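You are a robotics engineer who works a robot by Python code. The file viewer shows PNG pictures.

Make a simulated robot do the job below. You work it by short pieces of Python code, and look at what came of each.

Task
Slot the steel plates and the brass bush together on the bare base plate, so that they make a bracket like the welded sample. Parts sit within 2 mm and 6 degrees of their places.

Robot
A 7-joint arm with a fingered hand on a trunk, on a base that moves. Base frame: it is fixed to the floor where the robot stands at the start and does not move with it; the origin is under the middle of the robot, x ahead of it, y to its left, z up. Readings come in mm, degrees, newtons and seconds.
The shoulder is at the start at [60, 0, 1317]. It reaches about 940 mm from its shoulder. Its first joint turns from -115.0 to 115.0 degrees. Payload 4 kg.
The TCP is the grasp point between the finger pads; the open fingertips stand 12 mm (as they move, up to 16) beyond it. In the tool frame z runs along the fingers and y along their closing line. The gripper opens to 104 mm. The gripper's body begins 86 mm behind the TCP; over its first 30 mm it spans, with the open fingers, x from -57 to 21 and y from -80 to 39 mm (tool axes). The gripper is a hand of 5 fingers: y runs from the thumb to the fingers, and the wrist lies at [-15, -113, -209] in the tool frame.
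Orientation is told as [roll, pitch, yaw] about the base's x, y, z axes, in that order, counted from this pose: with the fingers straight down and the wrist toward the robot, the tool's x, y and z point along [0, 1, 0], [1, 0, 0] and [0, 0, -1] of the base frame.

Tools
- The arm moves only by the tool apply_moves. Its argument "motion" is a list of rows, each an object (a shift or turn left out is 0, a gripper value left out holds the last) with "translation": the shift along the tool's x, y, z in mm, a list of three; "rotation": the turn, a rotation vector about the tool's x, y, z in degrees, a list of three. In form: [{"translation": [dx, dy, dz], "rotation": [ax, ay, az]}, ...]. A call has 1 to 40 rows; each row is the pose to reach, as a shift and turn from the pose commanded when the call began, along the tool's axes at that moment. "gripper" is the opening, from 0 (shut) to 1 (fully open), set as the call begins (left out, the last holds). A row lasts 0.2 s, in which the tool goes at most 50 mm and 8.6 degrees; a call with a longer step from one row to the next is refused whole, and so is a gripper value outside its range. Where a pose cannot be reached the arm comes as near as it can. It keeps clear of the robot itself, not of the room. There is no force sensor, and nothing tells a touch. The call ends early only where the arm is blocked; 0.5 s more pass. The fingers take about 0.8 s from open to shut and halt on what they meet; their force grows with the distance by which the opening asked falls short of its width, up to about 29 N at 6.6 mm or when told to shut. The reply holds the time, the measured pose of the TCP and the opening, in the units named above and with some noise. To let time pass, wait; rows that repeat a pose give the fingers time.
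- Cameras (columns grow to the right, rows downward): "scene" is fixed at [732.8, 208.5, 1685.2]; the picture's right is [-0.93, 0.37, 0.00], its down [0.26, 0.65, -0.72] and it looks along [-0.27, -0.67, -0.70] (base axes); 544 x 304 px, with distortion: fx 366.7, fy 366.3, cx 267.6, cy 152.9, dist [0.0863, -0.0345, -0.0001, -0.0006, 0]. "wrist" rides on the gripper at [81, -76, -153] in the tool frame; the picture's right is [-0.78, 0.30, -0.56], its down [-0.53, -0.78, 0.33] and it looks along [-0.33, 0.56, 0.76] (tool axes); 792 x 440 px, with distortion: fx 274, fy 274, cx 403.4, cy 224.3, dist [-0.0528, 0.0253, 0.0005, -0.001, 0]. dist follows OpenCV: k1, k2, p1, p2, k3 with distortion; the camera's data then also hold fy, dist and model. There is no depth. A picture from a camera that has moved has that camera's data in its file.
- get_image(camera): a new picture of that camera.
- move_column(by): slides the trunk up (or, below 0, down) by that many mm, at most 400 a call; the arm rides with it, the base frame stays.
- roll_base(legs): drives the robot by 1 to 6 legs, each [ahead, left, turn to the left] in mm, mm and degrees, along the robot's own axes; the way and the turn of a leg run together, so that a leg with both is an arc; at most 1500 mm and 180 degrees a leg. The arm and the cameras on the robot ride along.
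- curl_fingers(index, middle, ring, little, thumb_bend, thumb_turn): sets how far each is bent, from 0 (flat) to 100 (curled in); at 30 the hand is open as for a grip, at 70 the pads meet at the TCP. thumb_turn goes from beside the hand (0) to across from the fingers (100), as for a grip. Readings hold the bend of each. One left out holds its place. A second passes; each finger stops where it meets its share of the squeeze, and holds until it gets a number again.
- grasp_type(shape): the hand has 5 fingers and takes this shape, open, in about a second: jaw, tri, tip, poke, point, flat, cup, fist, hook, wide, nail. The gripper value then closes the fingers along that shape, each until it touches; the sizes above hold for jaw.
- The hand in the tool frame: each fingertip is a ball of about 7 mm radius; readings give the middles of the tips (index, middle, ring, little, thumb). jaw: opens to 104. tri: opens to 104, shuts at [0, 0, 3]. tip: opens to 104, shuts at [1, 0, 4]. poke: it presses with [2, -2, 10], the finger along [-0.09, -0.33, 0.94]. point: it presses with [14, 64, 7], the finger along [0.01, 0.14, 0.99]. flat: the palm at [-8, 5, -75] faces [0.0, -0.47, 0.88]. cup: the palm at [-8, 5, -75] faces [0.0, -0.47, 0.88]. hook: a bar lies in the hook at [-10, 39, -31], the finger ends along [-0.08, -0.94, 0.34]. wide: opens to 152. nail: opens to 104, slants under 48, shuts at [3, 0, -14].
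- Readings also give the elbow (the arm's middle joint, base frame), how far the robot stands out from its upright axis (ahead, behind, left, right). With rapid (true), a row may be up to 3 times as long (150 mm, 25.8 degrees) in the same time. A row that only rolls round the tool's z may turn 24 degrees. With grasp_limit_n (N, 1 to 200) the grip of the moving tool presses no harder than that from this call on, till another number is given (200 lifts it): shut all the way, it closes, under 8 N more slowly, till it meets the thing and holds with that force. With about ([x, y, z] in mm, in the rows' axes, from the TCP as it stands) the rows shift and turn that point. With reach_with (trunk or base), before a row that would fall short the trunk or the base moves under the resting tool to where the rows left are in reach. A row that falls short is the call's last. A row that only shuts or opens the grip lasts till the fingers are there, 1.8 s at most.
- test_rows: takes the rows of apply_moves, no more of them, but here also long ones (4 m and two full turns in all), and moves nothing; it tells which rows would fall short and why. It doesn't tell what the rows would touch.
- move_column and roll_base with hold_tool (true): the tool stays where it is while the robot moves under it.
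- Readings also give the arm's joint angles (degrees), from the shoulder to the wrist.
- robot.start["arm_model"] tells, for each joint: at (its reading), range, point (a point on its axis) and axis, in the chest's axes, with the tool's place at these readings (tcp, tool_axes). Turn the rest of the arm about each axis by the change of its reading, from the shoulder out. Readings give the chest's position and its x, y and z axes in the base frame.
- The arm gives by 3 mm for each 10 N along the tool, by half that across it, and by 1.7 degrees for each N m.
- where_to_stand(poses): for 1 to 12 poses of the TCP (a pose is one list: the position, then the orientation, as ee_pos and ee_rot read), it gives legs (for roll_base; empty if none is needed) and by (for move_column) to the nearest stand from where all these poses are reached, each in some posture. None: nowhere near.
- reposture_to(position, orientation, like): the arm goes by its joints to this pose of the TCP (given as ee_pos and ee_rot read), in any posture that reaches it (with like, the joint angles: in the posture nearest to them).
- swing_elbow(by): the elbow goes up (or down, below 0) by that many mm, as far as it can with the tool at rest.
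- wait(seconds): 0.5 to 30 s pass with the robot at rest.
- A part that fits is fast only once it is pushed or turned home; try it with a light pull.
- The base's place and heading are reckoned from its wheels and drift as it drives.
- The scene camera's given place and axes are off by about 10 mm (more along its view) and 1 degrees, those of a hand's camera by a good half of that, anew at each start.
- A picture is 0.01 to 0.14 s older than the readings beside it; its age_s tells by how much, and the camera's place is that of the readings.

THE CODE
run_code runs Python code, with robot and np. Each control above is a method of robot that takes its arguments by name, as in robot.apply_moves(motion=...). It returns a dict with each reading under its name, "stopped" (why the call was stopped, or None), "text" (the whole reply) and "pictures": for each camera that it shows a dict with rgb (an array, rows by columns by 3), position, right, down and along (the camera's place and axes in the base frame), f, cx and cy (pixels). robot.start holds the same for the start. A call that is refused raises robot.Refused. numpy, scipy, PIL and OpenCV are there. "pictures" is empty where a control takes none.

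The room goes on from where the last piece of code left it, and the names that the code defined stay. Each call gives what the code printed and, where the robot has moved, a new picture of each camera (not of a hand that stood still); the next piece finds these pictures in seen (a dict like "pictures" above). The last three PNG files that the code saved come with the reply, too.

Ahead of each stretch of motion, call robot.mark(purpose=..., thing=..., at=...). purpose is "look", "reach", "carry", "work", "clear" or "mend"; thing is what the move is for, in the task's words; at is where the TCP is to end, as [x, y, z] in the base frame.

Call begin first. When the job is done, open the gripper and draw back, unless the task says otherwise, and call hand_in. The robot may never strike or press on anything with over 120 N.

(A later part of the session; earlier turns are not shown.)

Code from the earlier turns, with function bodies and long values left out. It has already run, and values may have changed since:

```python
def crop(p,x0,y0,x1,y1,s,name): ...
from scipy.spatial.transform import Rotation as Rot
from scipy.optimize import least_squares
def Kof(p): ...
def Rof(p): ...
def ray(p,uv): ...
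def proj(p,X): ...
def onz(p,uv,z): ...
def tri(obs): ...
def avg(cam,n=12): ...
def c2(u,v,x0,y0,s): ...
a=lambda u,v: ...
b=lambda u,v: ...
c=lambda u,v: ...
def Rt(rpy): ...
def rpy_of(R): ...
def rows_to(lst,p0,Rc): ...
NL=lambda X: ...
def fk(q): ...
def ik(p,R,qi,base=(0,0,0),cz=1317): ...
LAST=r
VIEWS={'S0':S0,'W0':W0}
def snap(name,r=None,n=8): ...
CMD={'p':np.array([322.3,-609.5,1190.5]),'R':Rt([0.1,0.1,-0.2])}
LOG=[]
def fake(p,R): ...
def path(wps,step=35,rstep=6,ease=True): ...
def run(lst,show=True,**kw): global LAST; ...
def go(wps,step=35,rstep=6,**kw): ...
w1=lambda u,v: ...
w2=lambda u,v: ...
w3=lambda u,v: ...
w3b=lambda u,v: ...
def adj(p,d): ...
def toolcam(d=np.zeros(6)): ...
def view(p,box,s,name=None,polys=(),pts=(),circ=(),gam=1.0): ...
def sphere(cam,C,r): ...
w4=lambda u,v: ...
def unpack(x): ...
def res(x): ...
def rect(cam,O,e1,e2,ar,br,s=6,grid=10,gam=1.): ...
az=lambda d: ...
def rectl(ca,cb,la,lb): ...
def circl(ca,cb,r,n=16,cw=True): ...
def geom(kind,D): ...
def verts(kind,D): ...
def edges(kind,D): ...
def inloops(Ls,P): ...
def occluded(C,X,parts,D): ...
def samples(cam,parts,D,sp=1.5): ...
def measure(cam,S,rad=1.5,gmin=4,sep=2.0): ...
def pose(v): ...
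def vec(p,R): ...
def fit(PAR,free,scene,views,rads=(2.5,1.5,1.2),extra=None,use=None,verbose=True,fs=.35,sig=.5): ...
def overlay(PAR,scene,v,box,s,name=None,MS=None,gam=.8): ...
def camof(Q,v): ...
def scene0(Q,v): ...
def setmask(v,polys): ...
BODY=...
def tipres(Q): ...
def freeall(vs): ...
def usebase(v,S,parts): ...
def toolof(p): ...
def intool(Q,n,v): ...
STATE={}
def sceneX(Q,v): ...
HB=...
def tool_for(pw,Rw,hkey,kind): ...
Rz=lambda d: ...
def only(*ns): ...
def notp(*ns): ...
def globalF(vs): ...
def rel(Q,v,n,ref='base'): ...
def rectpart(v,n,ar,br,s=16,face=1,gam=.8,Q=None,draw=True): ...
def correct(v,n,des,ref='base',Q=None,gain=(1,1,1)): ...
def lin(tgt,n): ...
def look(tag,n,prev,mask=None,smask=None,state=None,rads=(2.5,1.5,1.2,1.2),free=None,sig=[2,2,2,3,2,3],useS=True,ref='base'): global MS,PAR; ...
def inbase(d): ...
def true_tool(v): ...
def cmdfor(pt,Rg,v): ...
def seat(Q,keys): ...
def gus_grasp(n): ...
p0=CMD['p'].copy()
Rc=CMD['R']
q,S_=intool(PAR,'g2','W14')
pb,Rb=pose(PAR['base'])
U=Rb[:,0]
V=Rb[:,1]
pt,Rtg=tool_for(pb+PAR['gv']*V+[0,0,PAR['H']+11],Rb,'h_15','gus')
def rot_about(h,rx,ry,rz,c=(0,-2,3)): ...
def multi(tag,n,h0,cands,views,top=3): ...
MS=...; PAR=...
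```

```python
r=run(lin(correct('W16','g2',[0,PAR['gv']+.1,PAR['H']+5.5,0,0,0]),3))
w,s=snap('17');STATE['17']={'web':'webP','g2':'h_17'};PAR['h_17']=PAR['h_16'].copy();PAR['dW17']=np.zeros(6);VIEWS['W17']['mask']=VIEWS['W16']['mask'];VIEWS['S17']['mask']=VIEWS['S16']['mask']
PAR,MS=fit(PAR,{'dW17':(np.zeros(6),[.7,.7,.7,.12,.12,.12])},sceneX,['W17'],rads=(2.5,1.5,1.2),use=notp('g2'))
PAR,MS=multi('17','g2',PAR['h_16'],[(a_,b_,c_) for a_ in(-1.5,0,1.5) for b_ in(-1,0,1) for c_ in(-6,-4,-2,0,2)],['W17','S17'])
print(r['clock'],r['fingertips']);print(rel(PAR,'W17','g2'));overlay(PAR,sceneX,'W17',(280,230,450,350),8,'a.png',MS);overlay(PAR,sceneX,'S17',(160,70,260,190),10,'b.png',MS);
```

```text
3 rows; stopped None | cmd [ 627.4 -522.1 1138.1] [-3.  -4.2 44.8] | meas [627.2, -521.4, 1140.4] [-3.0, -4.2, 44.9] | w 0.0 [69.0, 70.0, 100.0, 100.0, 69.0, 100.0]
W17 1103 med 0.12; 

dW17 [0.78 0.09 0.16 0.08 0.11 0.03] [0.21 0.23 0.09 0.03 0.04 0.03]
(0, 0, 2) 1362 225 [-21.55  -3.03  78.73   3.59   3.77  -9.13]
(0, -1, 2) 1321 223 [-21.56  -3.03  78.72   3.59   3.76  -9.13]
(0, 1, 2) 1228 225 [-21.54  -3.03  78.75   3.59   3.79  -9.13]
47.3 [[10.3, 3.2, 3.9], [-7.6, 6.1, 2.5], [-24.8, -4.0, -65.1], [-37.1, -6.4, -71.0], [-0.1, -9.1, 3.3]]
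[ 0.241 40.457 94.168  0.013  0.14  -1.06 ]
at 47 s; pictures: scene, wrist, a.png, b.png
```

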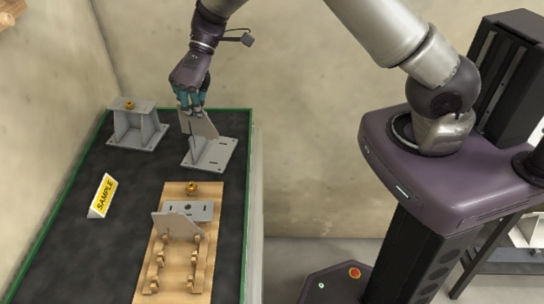

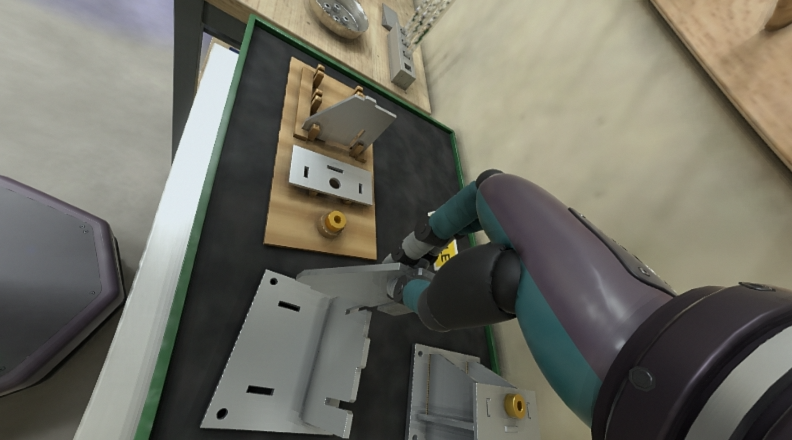

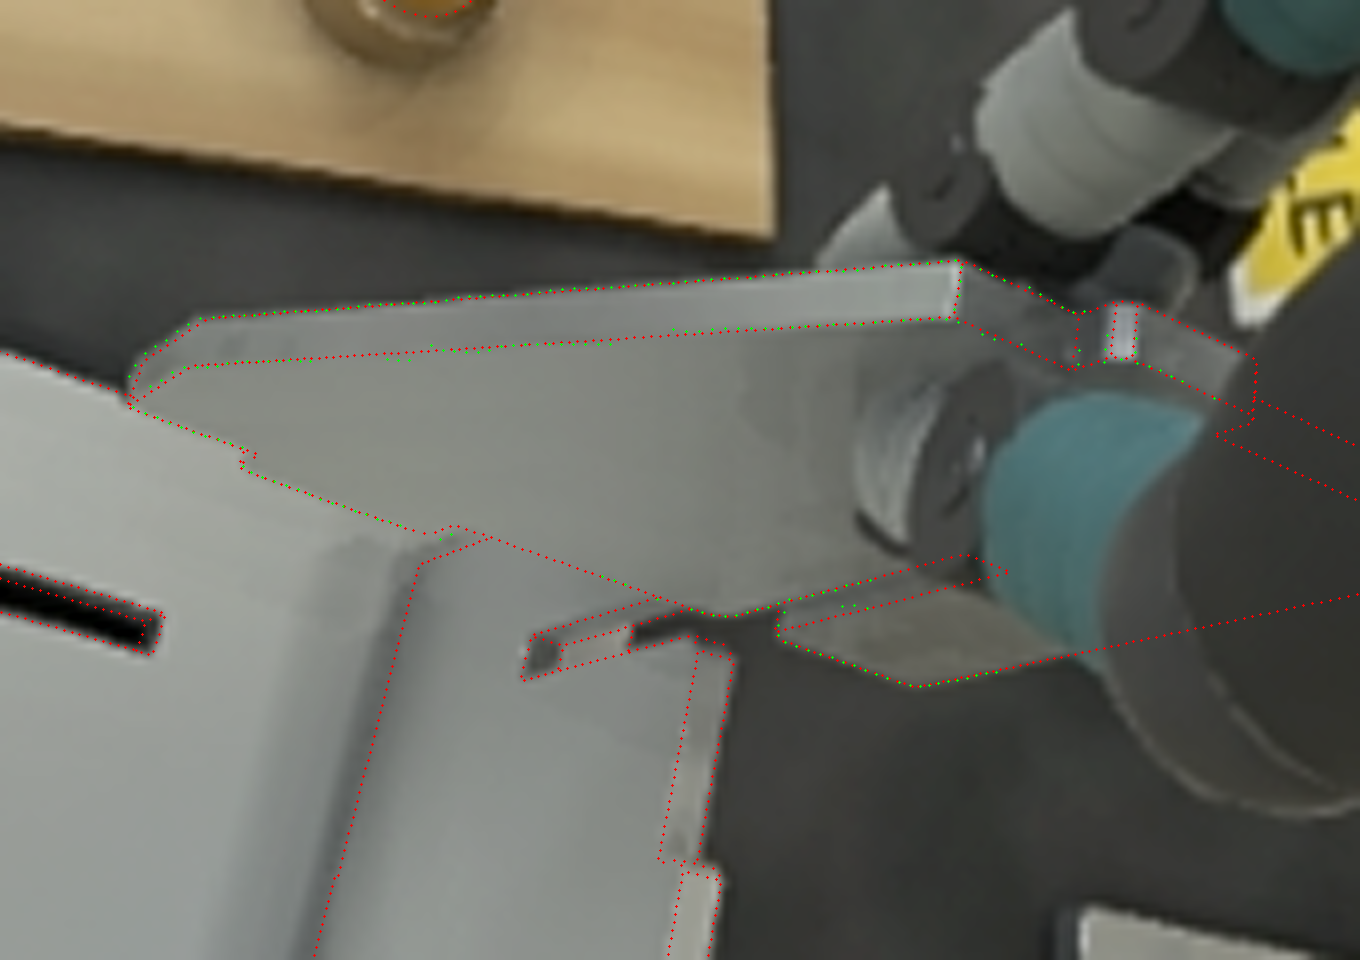

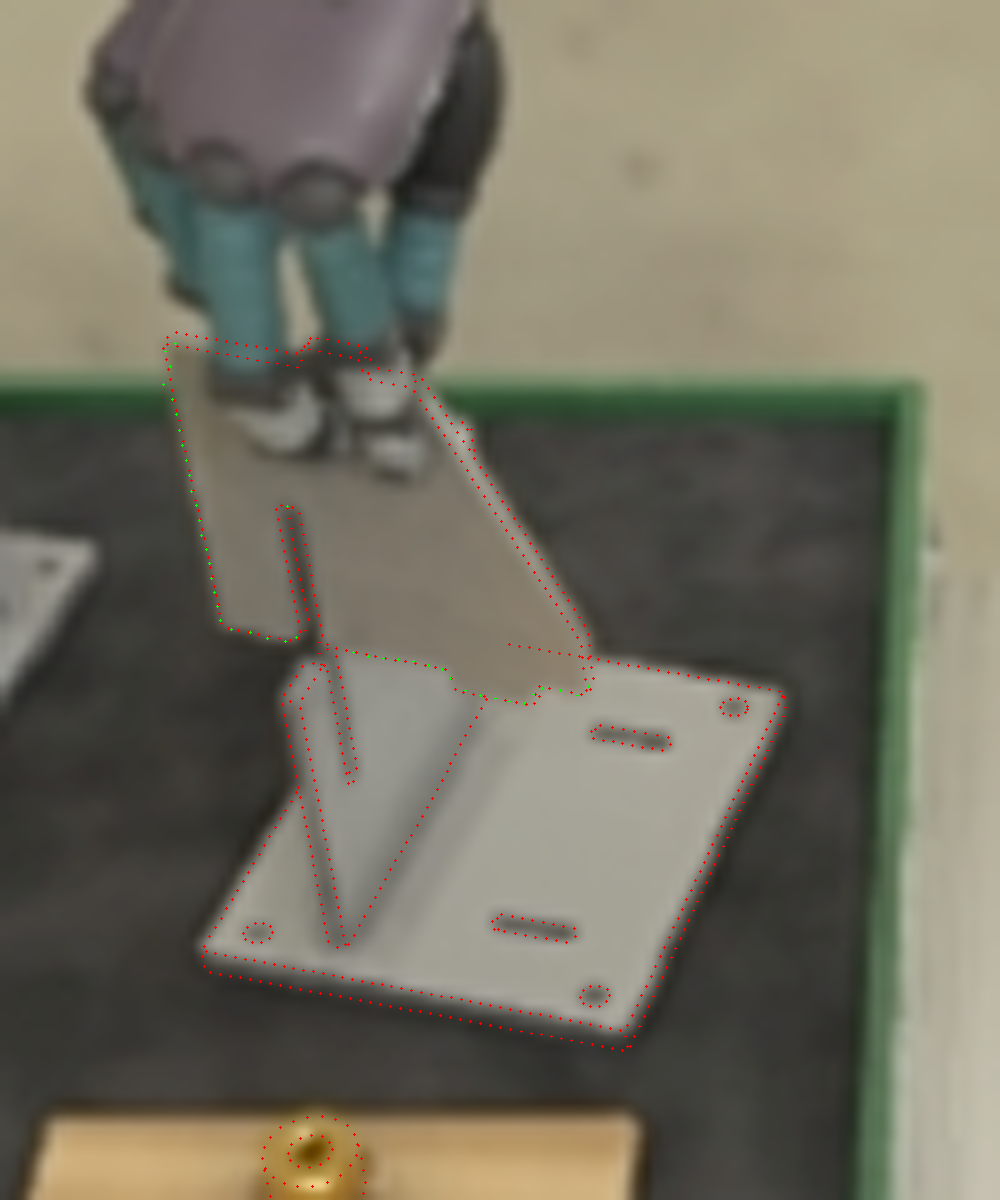

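```python
def relook(tag,n,prev,cands=None,smask=None,free=None,state=None,useS=True):
    global PAR,MS
    w,s=snap(tag);STATE[tag]=dict(state or STATE[prev]);STATE[tag][n]='h_'+tag;PAR['h_'+tag]=PAR[STATE[prev][n]].copy();PAR['dW'+tag]=np.zeros(6)
    VIEWS['W'+tag]['mask']=VIEWS['W'+prev]['mask']
    if smask:setmask('S'+tag,smask)
    else:
        uv=proj(camof(PAR,'S'+tag),toolof(w)[0]);setmask('S'+tag,[uv+np.array([[-26,-70],[24,-70],[13,-8],[11,9],[-10,9],[-13,-3],[-24,-9]])])
    Fq={'dW'+tag:(np.zeros(6),[.7,.7,.7,.12,.12,.12])};vs=['W'+tag]+(['S'+tag] if useS else [])
    PAR,MS=fit(PAR,Fq,sceneX,['W'+tag],rads=(2.5,1.5,1.2),use=notp(n),verbose=False)
    PAR,MS=multi(tag,n,PAR['h_'+tag],cands or [(a_,b_,c_) for a_ in(-1.5,0,1.5) for b_ in(-1,0,1) for c_ in(-4,-2,0,2,4)],vs,top=2)
    Fq['h_'+tag]=(None,[2,2,2,2,2,2]);Fq.update(free or {})
    PAR,MS=fit(PAR,Fq,sceneX,vs,rads=(1.5,1.2),use=usebase)
    print(LAST['clock'],LAST['fingertips'][:2],LAST['fingertips'][4]);print('REL',rel(PAR,'W'+tag,n).round(2))
t1=correct('W17','g2',[0,PAR['gv']+.1,92,0,0,0])
r=run([(t1[0]-[0,0,d],t1[1]) for d in(0,4,10,19,29,37,41)])
WF={'webP':(None,[.2,.2,.05,1.5,.05,.4])}
relook('18','g2','17',free=WF);print(rel(PAR,'W18','web'))
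overlay(PAR,sceneX,'W18',(260,230,450,400),7,'a.png',MS);overlay(PAR,sceneX,'S18',(160,70,260,190),10,'b.png',MS);
```

```text
7 rows; stopped None | cmd [ 626.6 -522.4 1094.9] [-3.1 -4.2 45.9] | meas [626.9, -521.1, 1096.3] [-2.9, -4.2, 45.8] | w 0.0 [69.0, 70.0, 100.0, 100.0, 69.0, 100.0]
(0, 0, 0) 1445 223 [-21.54  -3.2   78.53   3.57   3.65  -8.83]
(0, 1, 0) 1402 222 [-21.52  -3.21  78.55   3.58   3.67  -8.83]
W18 1336 med 0.11; S18 363 med 0.14; 

dW18 [ 0.28 -0.61  0.14  0.1   0.03  0.03] [0.3  0.23 0.1  0.03 0.06 0.03]
h_18 [-21.53  -3.21  78.46   3.57   3.64  -8.83] [0.19 0.14 0.4  0.11 0.17 0.12]
webP [ 624.09 -571.55  967.4     0.24   -0.   -124.88] [0.1  0.09 0.05 0.09 0.04 0.1 ]
49.3 [[10.3, 3.2, 3.9], [-7.6, 6.1, 2.5]] [-0.1, -9.1, 3.3]
REL [-1.28 41.41 50.86  0.1   0.2  -0.36]
[ -0.118   0.179   0.01    0.244  -0.    -89.995]
at 49 s; pictures: scene, wrist, a.png, b.png
```

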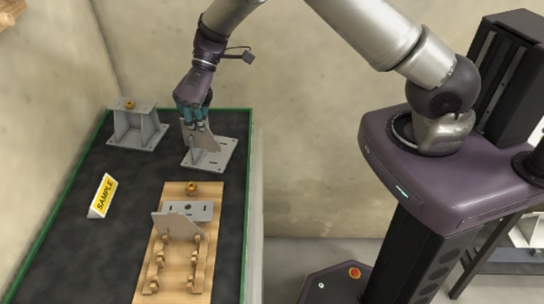

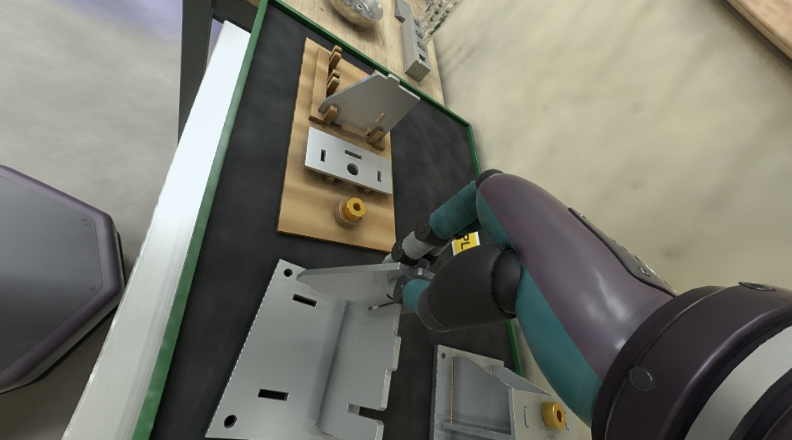

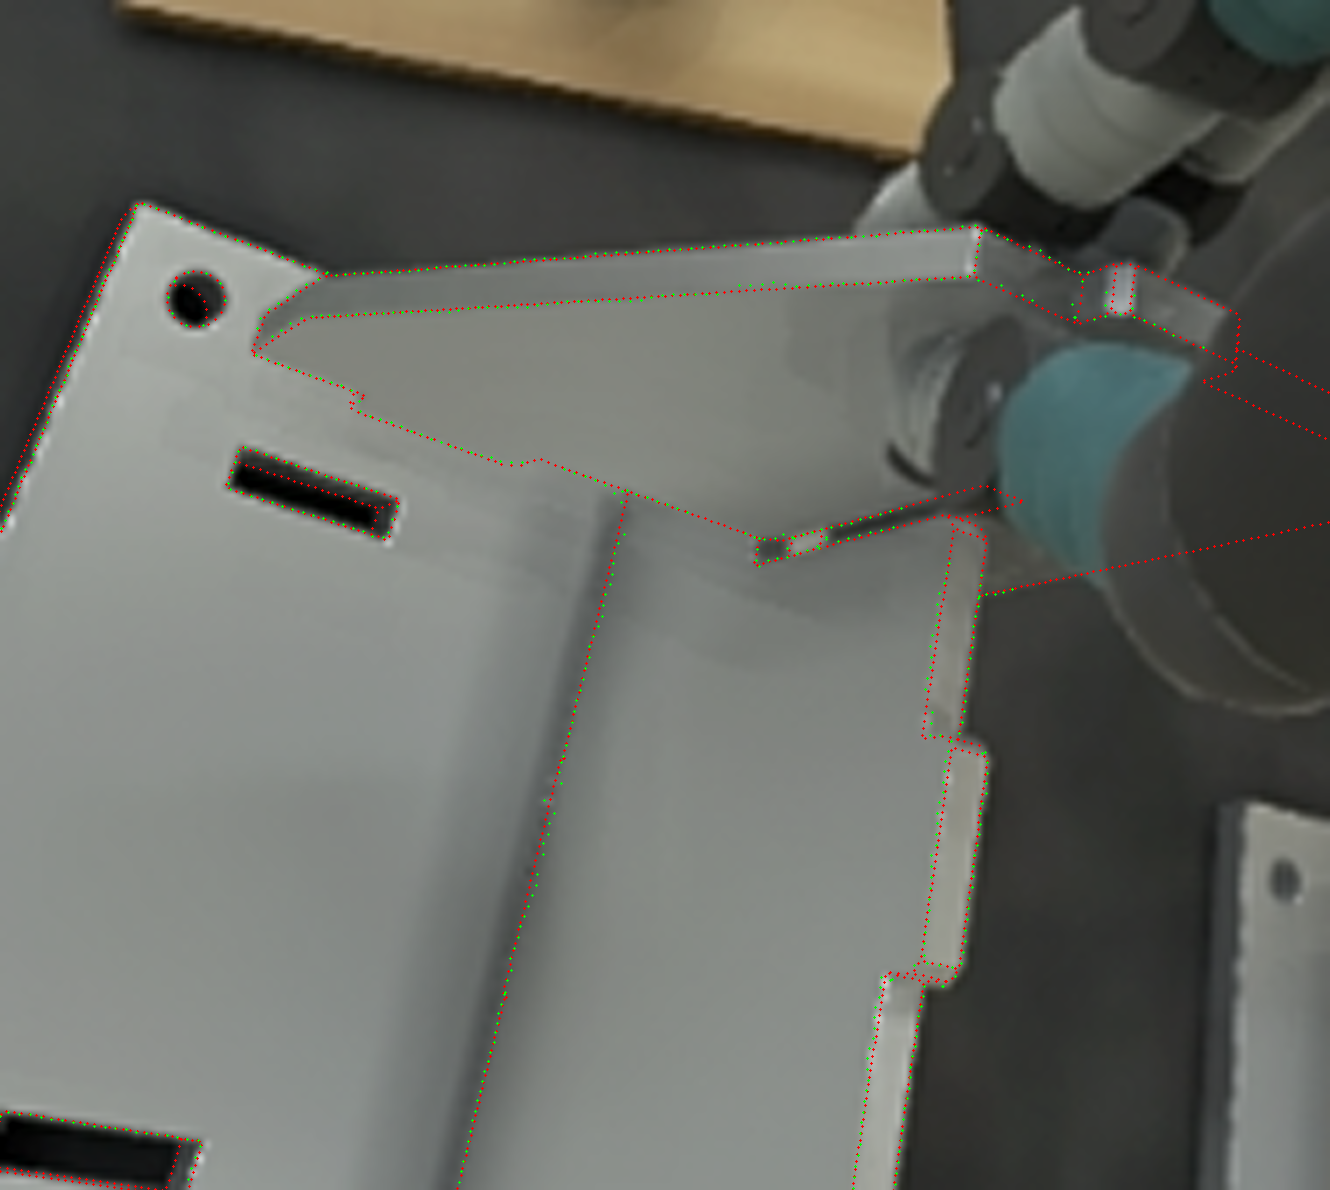

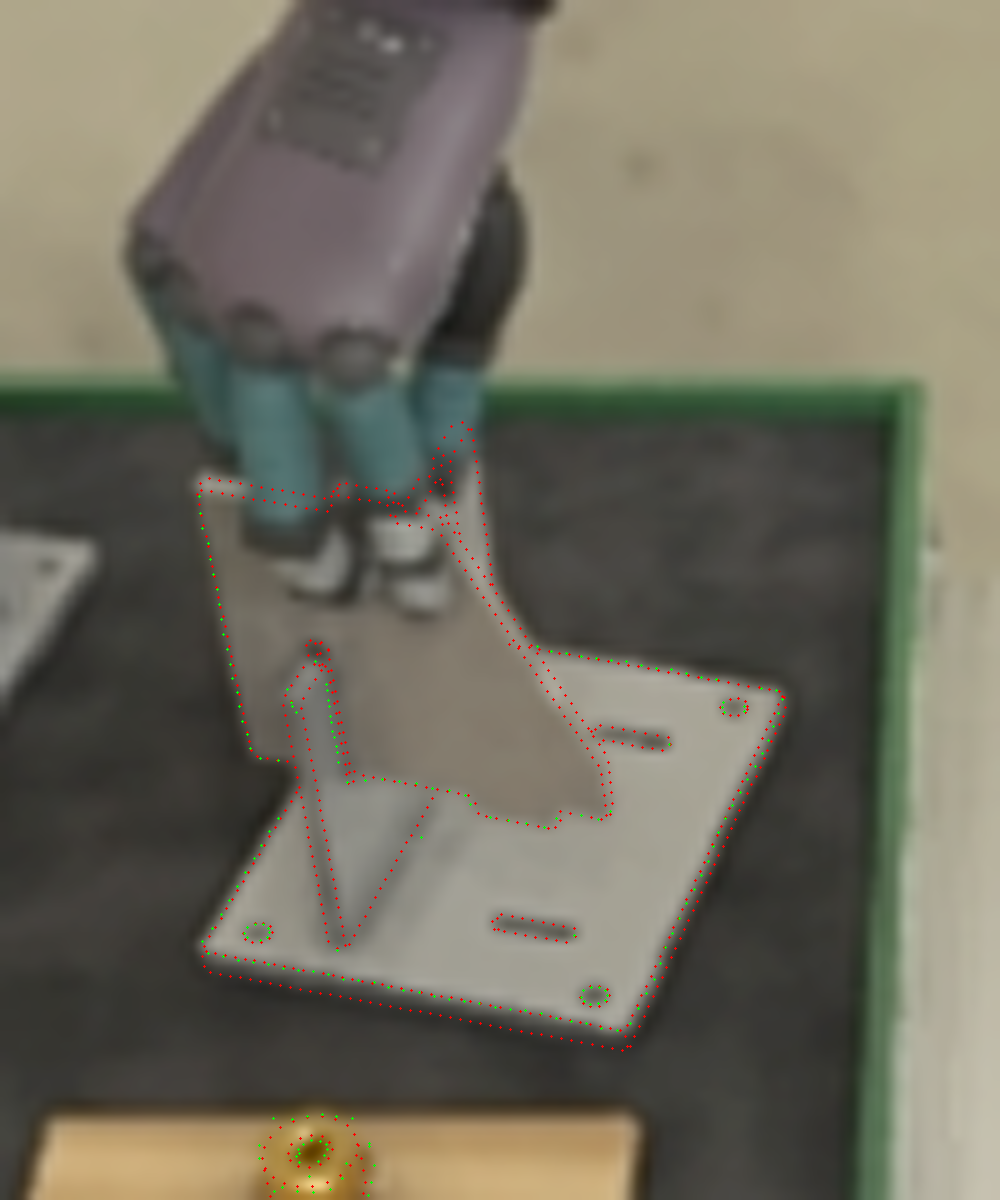

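```python
t1=correct('W18','g2',[-.1,PAR['gv']+.15,49,0,0,0])
r=run([(t1[0]-[0,0,d],t1[1]) for d in(0,2.5,6,12,20,29,35,38)])
relook('19','g2','18',free=WF);print(rel(PAR,'W19','web'))
overlay(PAR,sceneX,'W19',(260,230,450,400),7,'a.png',MS);overlay(PAR,sceneX,'S19',(160,70,260,190),10,'b.png',MS);view(VIEWS['W19'],(280,255,390,325),12,'c.png');
```

```text
8 rows; stopped None | cmd [ 626.7 -523.9 1054.9] [-3.3 -4.1 46.3] | meas [624.3, -521.9, 1068.3] [-3.4, -4.5, 46.6] | w 0.0 [66.0, 71.0, 100.0, 100.0, 69.0, 100.0]
(1.5, 1, 4) 340 16 [-19.95  -7.65  78.98   4.11   4.22  -3.15]
(1.5, 0, 4) 322 23 [-19.29  -7.97  78.62   4.12   4.27  -3.25]
W19 998 med 0.12; S19 310 med 0.17; 

dW19 [-0.13  0.09 -0.98 -0.04 -0.    0.04] [0.26 0.23 0.09 0.04 0.05 0.03]
h_19 [-19.19  -7.93  78.73   4.12   4.4   -3.3 ] [0.53 0.48 1.7  0.36 0.65 0.55]
webP [ 623.89 -571.81  967.4     0.29    0.02 -125.34] [0.12 0.11 0.05 0.33 0.05 0.23]
51.4 [[8.6, 5.7, 5.4], [-8.1, 5.6, 2.2]] [5.1, -8.0, 2.5]
REL [-6.01 36.68 21.76  0.12  0.8  -5.2 ]
[ -0.134  -0.148   0.01    0.288   0.024 -90.46 ]
at 51 s; pictures: scene, wrist, a.png, b.png, c.png
```

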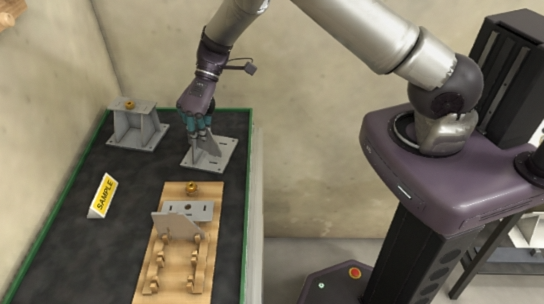

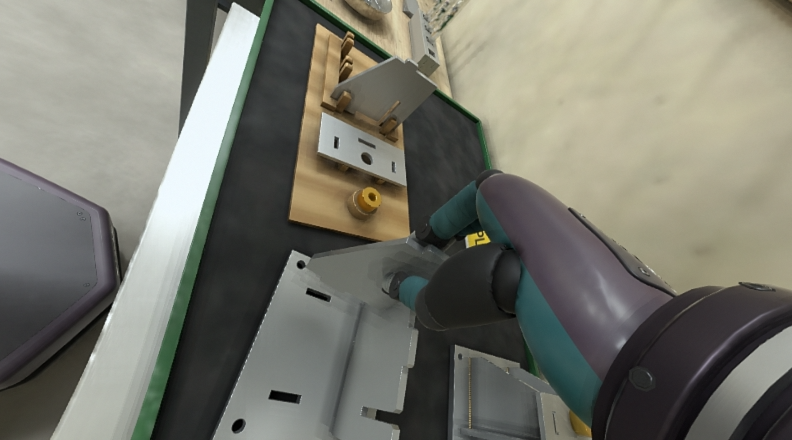

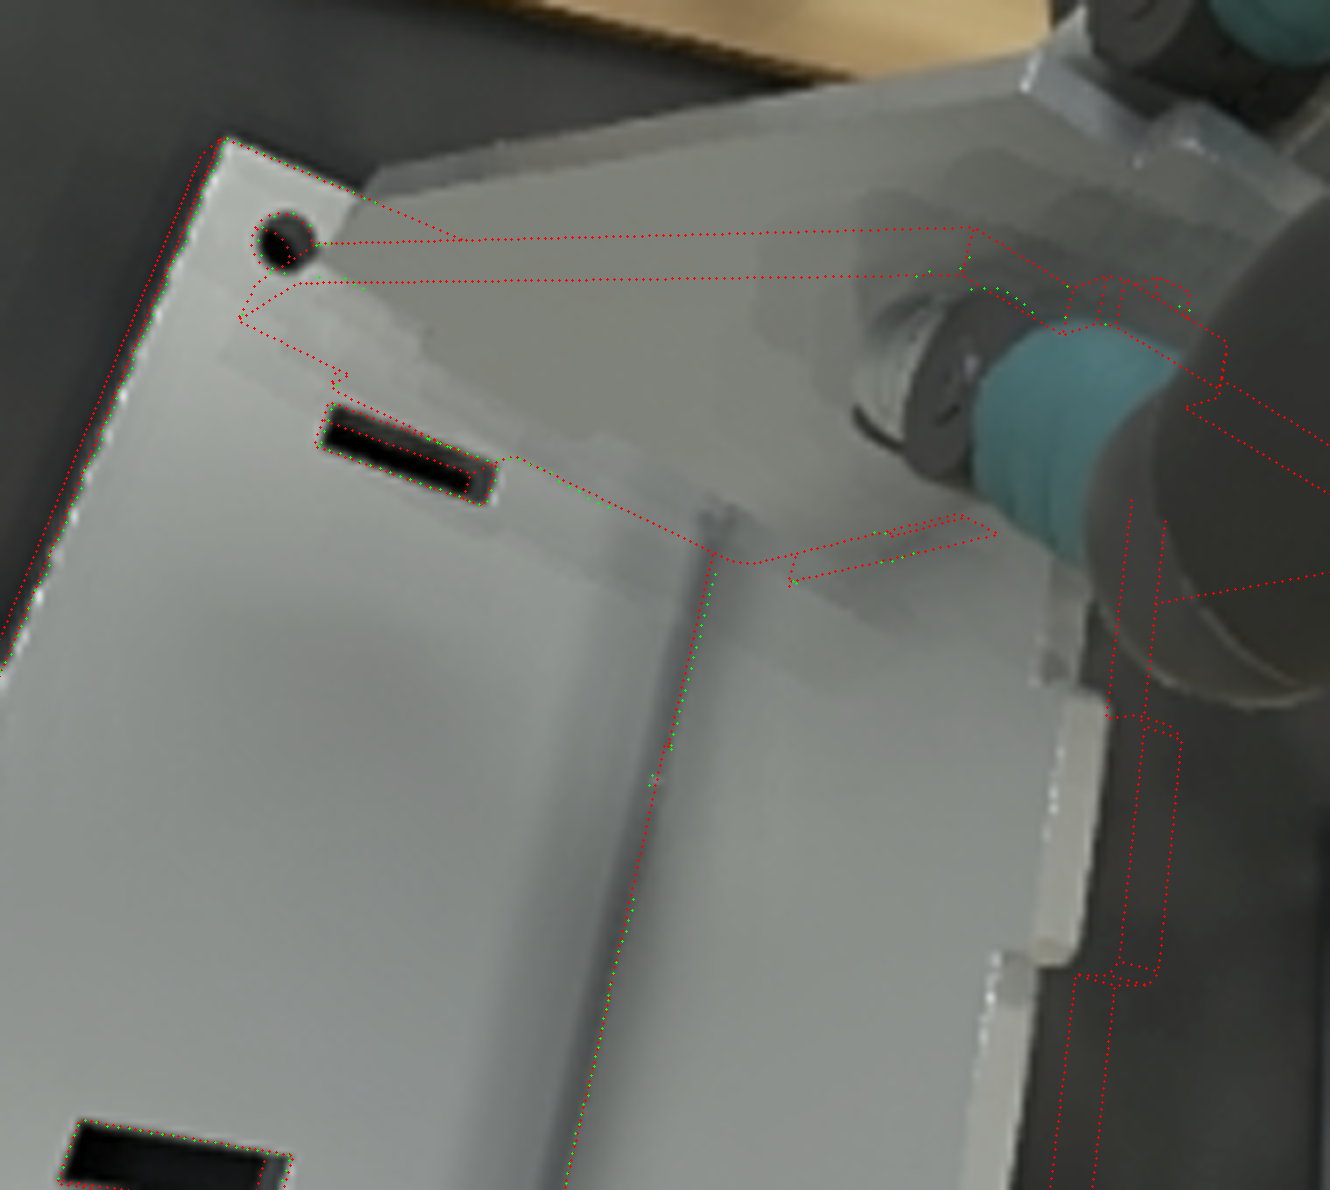

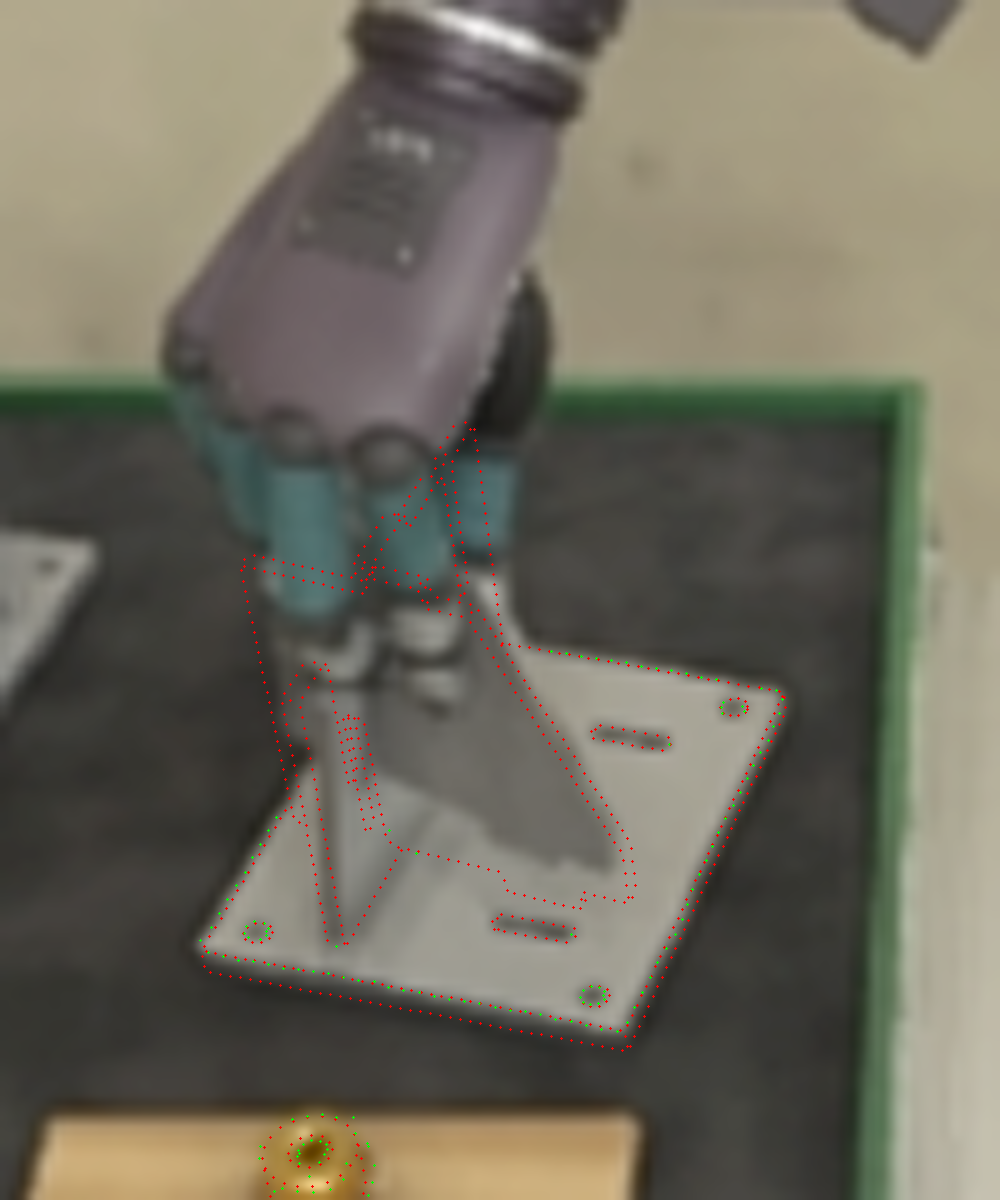

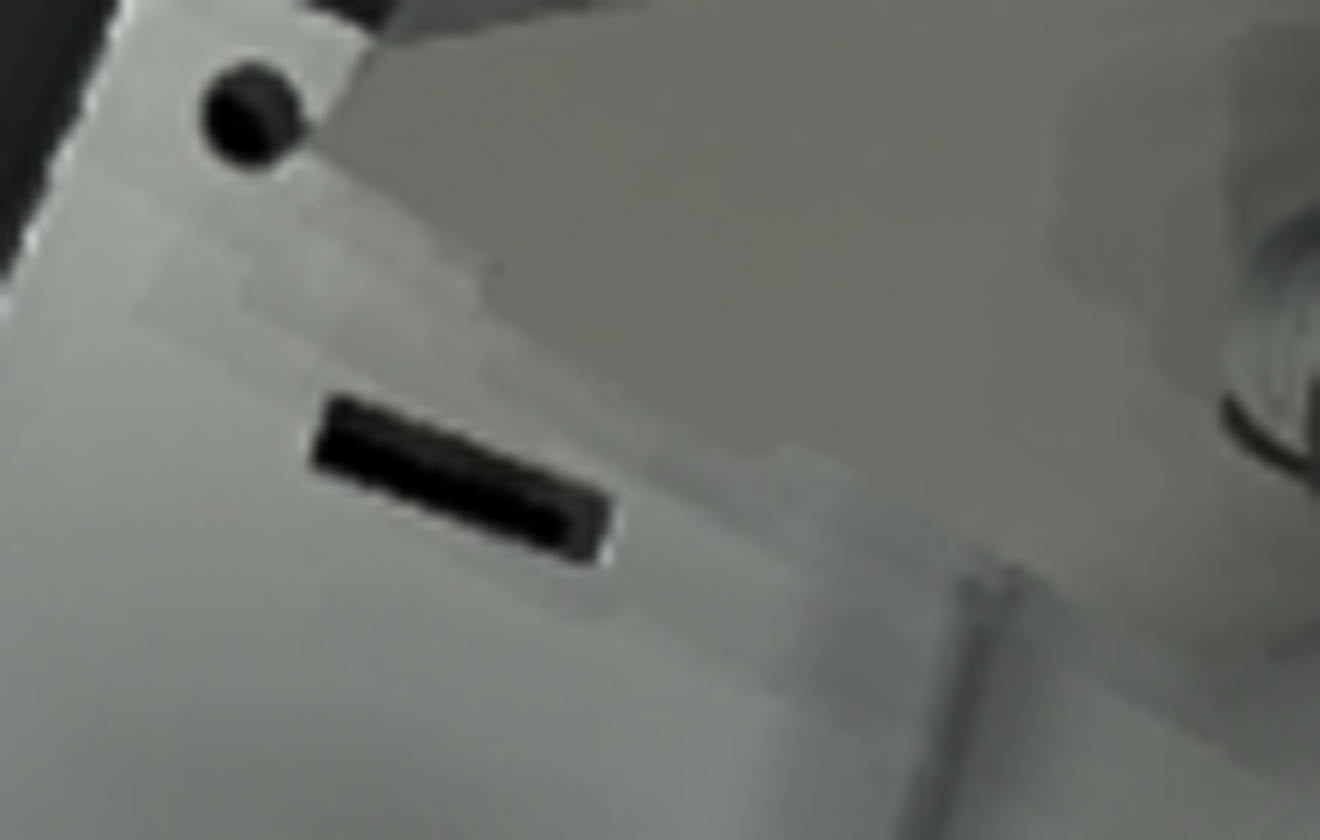

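```python
PAR['webP']=inbase([-.06,.1,0,0,0,-90])
def score(Q,v,n):
    cam,parts,D=sceneX(Q,v);S=samples(cam,parts,D,sp=2.5);S={a:b[S['part']==n] for a,b in S.items()};S=measure(cam,S,2.5);VIEWS[v]['spl']=cam['spl']
    return np.sum(S['ok']*np.minimum(S['g'],12)*np.exp(-S['d']**2/3))
STATE['19']={'web':'web19','g2':None};Q=dict(PAR)
sc=[]
for t in np.arange(1,8,.7):
    Q['web19']=inbase([0,0,.2,t,0,-90]);sc.append((score(Q,'W19','web'),t))
print(max(sc));PAR['web19']=inbase([0,0,.2,max(sc)[1],0,-90])
PAR,MS=fit(PAR,{'web19':(None,[1,1,1,2,1,2]),'dW19':(np.zeros(6),[.7,.7,.7,.12,.12,.12])},sceneX,['W19'],rads=(3,2,1.2),use=usebase);print(rel(PAR,'W19','web'))
# gusset from hand-picked corners
o7=lambda u,v:c2(u,v,260,230,7);o10=lambda u,v:c2(u,v,160,70,10);D=PAR;t2=D['t']/2
obs=[('W19',[-D['gtoe'],-t2,0],o7(322,258)),('W19',[-D['gtoe'],-t2,D['gth']],o7(370,200)),('W19',[-D['gtoe'],t2,D['gth']],o7(379,166)),('W19',[-D['gfr'],-t2,D['H']],o7(1027,90)),('W19',[-D['gfr'],t2,D['H']],o7(1045,45)),
('W19',[-D['gb']+D['gbt']/2,-t2,0],o7(605,434)),('W19',[-D['gb']-D['gbt']/2,-t2,-D['hb']],o7(420,350)),('S19',[-D['gtoe'],t2,0],o10(610,873)),('S19',[-D['gb']-D['gbt']/2,t2,-D['hb']],o10(558,870)),('S19',[-D['gb']+D['gbt']/2,t2,0],o10(478,820))]
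def pnp(obs,x0):
    def f(x):
        p,R=pose(x);return np.concatenate([proj(camof(PAR,v),p+R@P_)-uv for v,P_,uv in obs])
    s_=least_squares(f,x0,loss='soft_l1');print(s_.fun.round(1));return s_.x
PAR['g2_19']=pnp(obs,inbase([0,40,35,0,-4,-5]));STATE['19']['g2']='g2_19';print(rel(PAR,'W19','g2'))
PAR,MS=fit(PAR,{'g2_19':(None,[1,1,1,2,1,2]),'web19':(None,[1,1,1,2,1,2])},sceneX,['W19','S19'],rads=(2,1.5,1.2),use=usebase);print(rel(PAR,'W19','g2'),rel(PAR,'W19','web'),rel(PAR,'W19','g2','web'))
q,S_=intool(PAR,'g2_19','W19');print(vec(q,S_@HB['gus'].T),true_tool('W19')[0]-CMD['p'],Rb.T@(true_tool('W19')[0]-pb))
overlay(PAR,sceneX,'W19',(280,220,470,400),7,'a.png',MS);overlay(PAR,sceneX,'S19',(170,100,240,180),14,'b.png',MS);print(LAST['text'])
```

```text
(np.float64(1484.0250400077161), np.float64(6.6))
W19 1114 med 0.12; 

web19 [ 624.15 -572.16  967.57    6.38   -0.07 -126.18] [0.27 0.26 0.61 0.13 0.13 0.15]
dW19 [-0.18  0.17 -1.02 -0.03  0.01  0.05] [0.26 0.23 0.09 0.04 0.05 0.03]
[  0.281  -0.285   0.186   6.376  -0.065 -91.296]
[-0.2  0.8  0.2  0.   2.1 -0.2  0.  -0.1 -0.4  0.2  0.1 -0.7 -0.9 -0.  -0.3 -0.   0.2 -0.2  0.8 -0.2]
[ -4.715  32.469  46.83   -3.103  -7.249 -11.754]
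W19 1268 med 0.12; S19 354 med 0.16; 

g2_19 [ 639.2  -542.06 1012.92   -2.87   -7.48  -46.6 ] [0.21 0.25 0.42 0.49 0.45 0.29]
web19 [ 624.15 -572.19  967.54    6.37   -0.08 -126.19] [0.22 0.23 0.5  0.1  0.12 0.14]
[ -4.579  33.013  45.531  -2.869  -7.48  -11.718] [  0.299  -0.306   0.158   6.374  -0.079 -91.306] [-33.136  -0.559  45.764  -3.941  -1.196  79.665]
[-22.547  -9.438  54.912   7.513  -4.352   2.546] [-2.594  3.3   12.08 ] [-29.232  42.033  99.602]
clock: 51.4
ee_pos: [624.3, -521.9, 1068.3]
ee_rot: [-3.4, -4.5, 46.6]
gripper_width: 0.0
shape: tri
bend: [66.0, 71.0, 100.0, 100.0, 69.0, 100.0]
fingertips: [[8.6, 5.7, 5.4], [-8.1, 5.6, 2.2], [-24.8, -4.0, -65.1], [-37.1, -6.4, -71.0], [5.1, -8.0, 2.5]]
joint angles: [32.9, 57.8, -32.4, 85.9, -106.5, -75.8, 35.2]
elbow: [489.8, -363.3, 1501.9]
joints allow a turn about the tool's z of: [290.0, -250.0]
trunk travel left (down, up): [-897.0, 93.0]
robot x, y, heading: [182.0, -201.9, -0.2]
stands out: [495.0, 276.0, 276.0, 473.0]
chest position: [180.9, -201.2, 1315.8]
chest axes: [[1.0, -0.0017, 0.0008], [0.0017, 1.0, -0.0009], [-0.0008, 0.0009, 1.0]]
at 51 s; pictures: a.png, b.png
```

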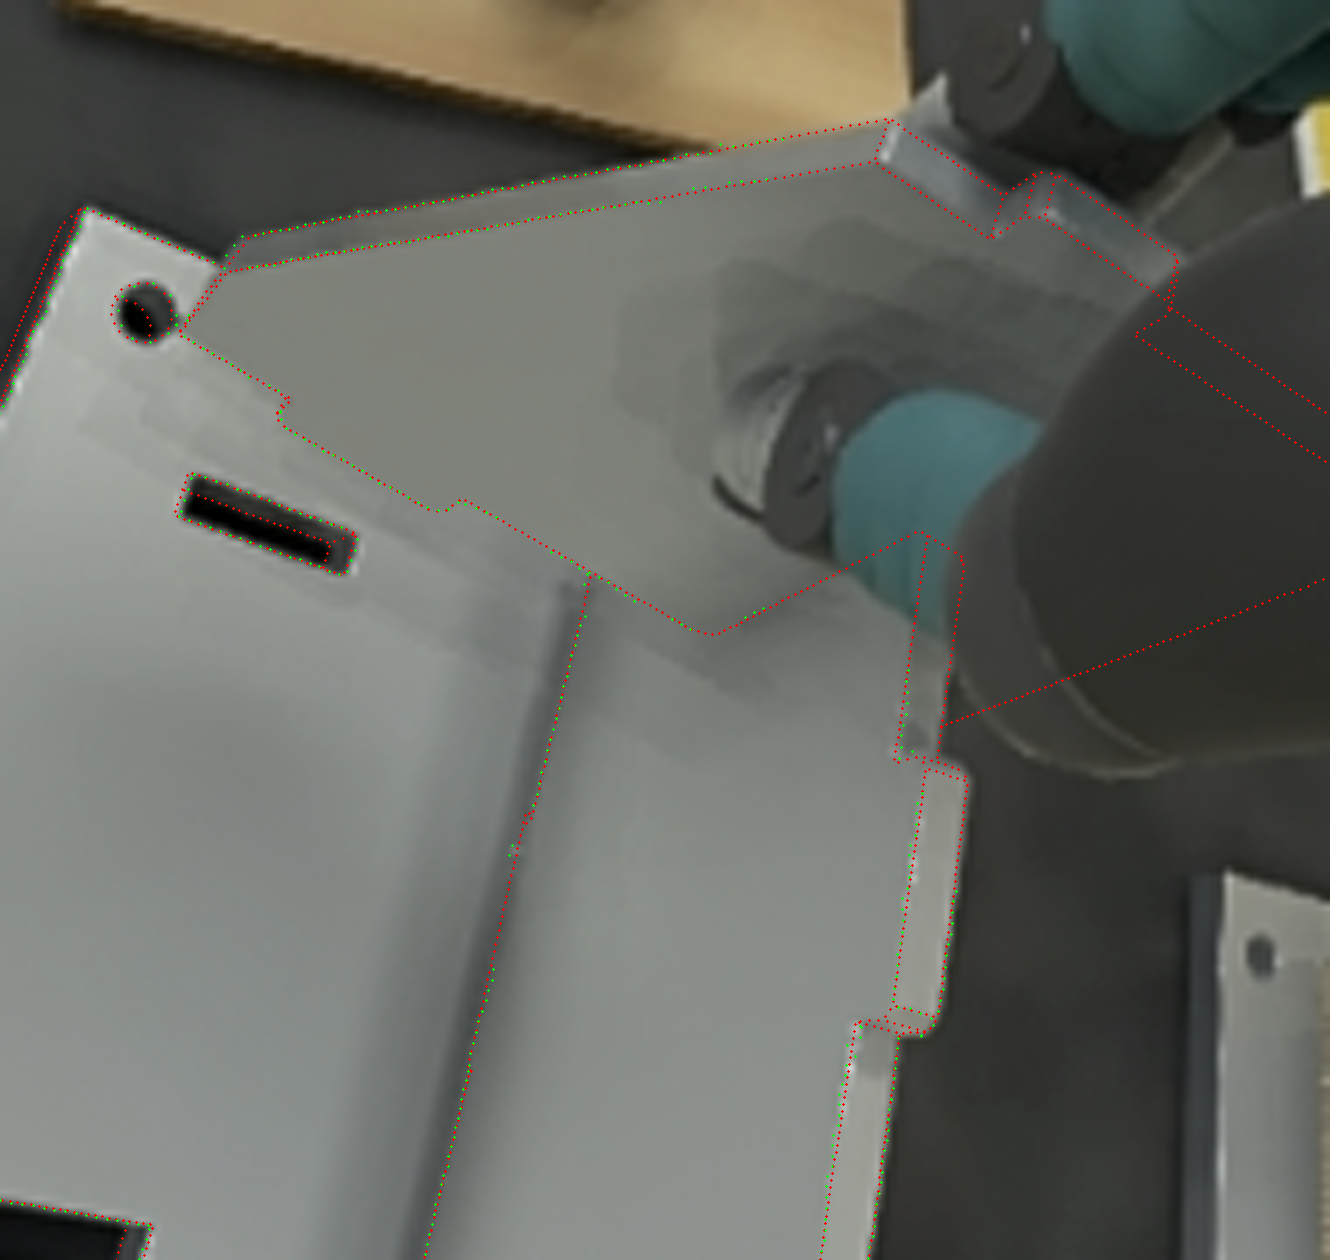

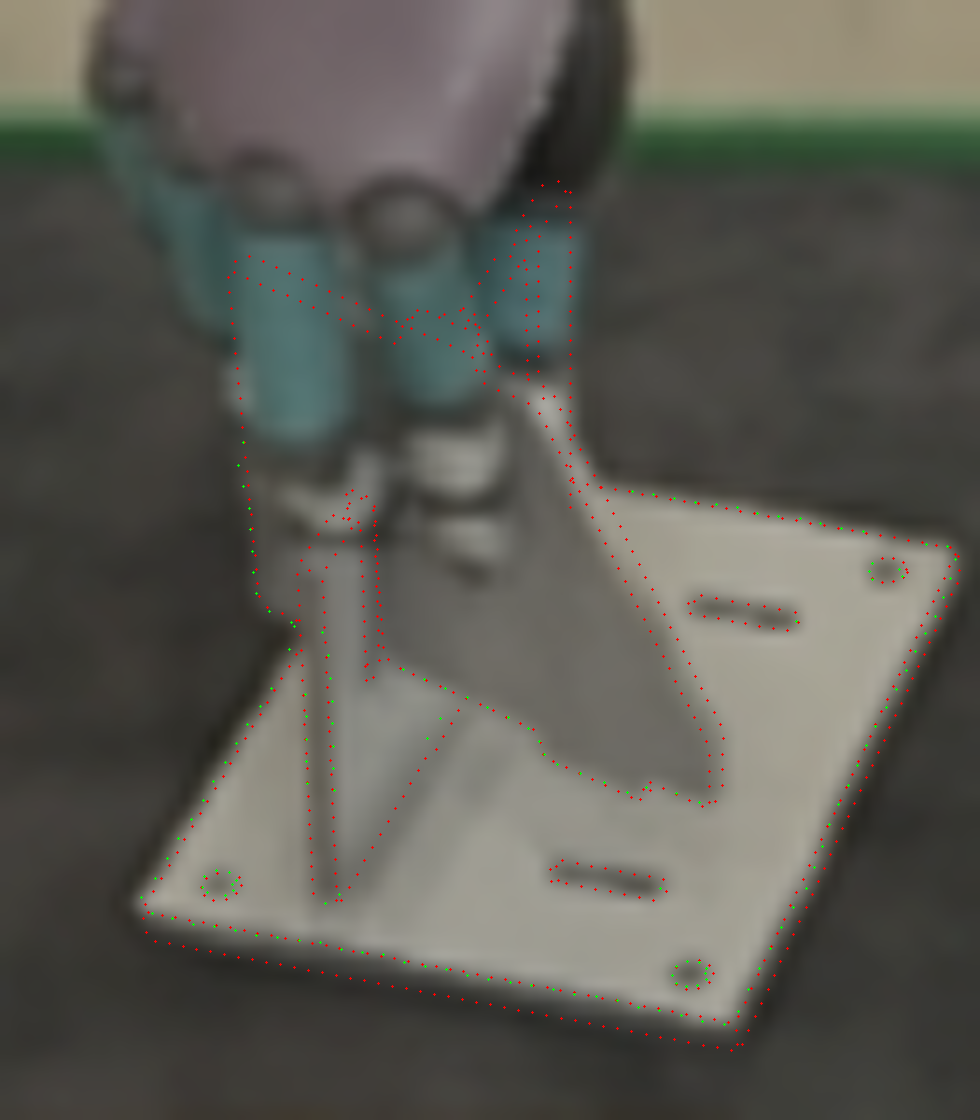

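```python
lg=[l for l in LOG if l[2]['clock']==VIEWS['W18']['read']['clock']][-1];OFF=true_tool('W18')[0]-lg[0];print(OFF)
robot.mark(purpose='mend',thing='first steel gusset plate',at=[615,-520,1092])
pt=true_tool('W19')[0]-OFF+[0,0,.5]
r=run(lin((pt,CMD['R']),3))
p0=CMD['p'].copy();Rc=CMD['R']
r=run([(p0,Rc),(p0-2*U+[0,0,5],Rc),(p0-6*U+[0,0,12],Rc),(p0-9*U+[0,0,17],Rc)],gripper=0.25)
w,s=snap('20');STATE['20']={'web':'web20','g2':'g2_20'};PAR['web20']=PAR['web19'].copy();PAR['g2_20']=PAR['g2_19'].copy();PAR['dW20']=np.zeros(6)
MIDMASK=[BODY,[(388,240),(424,192),(480,168),(480,235),(425,268),(392,258)],[(376,298),(385,288),(430,292),(425,340),(383,330)]];setmask('W20',MIDMASK)
overlay(PAR,sceneX,'W20',(260,220,470,420),6,'a.png');overlay(PAR,sceneX,'S20',(170,90,240,180),13,'b.png');
```

```text
[0.164 1.286 0.713]
3 rows; stopped None | cmd [ 624.  -521.9 1066.8] [-3.3 -4.1 46.3] | meas [624.3, -521.9, 1068.5] [-3.3, -4.3, 46.5] | w 0.0 [66.0, 71.0, 100.0, 100.0, 70.0, 100.0]
4 rows; stopped None | cmd [ 616.6 -516.7 1083.8] [-3.3 -4.1 46.3] | meas [616.9, -517.1, 1084.2] [-3.3, -4.4, 46.3] | w 26.5 [60.0, 60.0, 94.0, 96.0, 60.0, 100.0]
at 55 s; pictures: scene, wrist, a.png, b.png
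```

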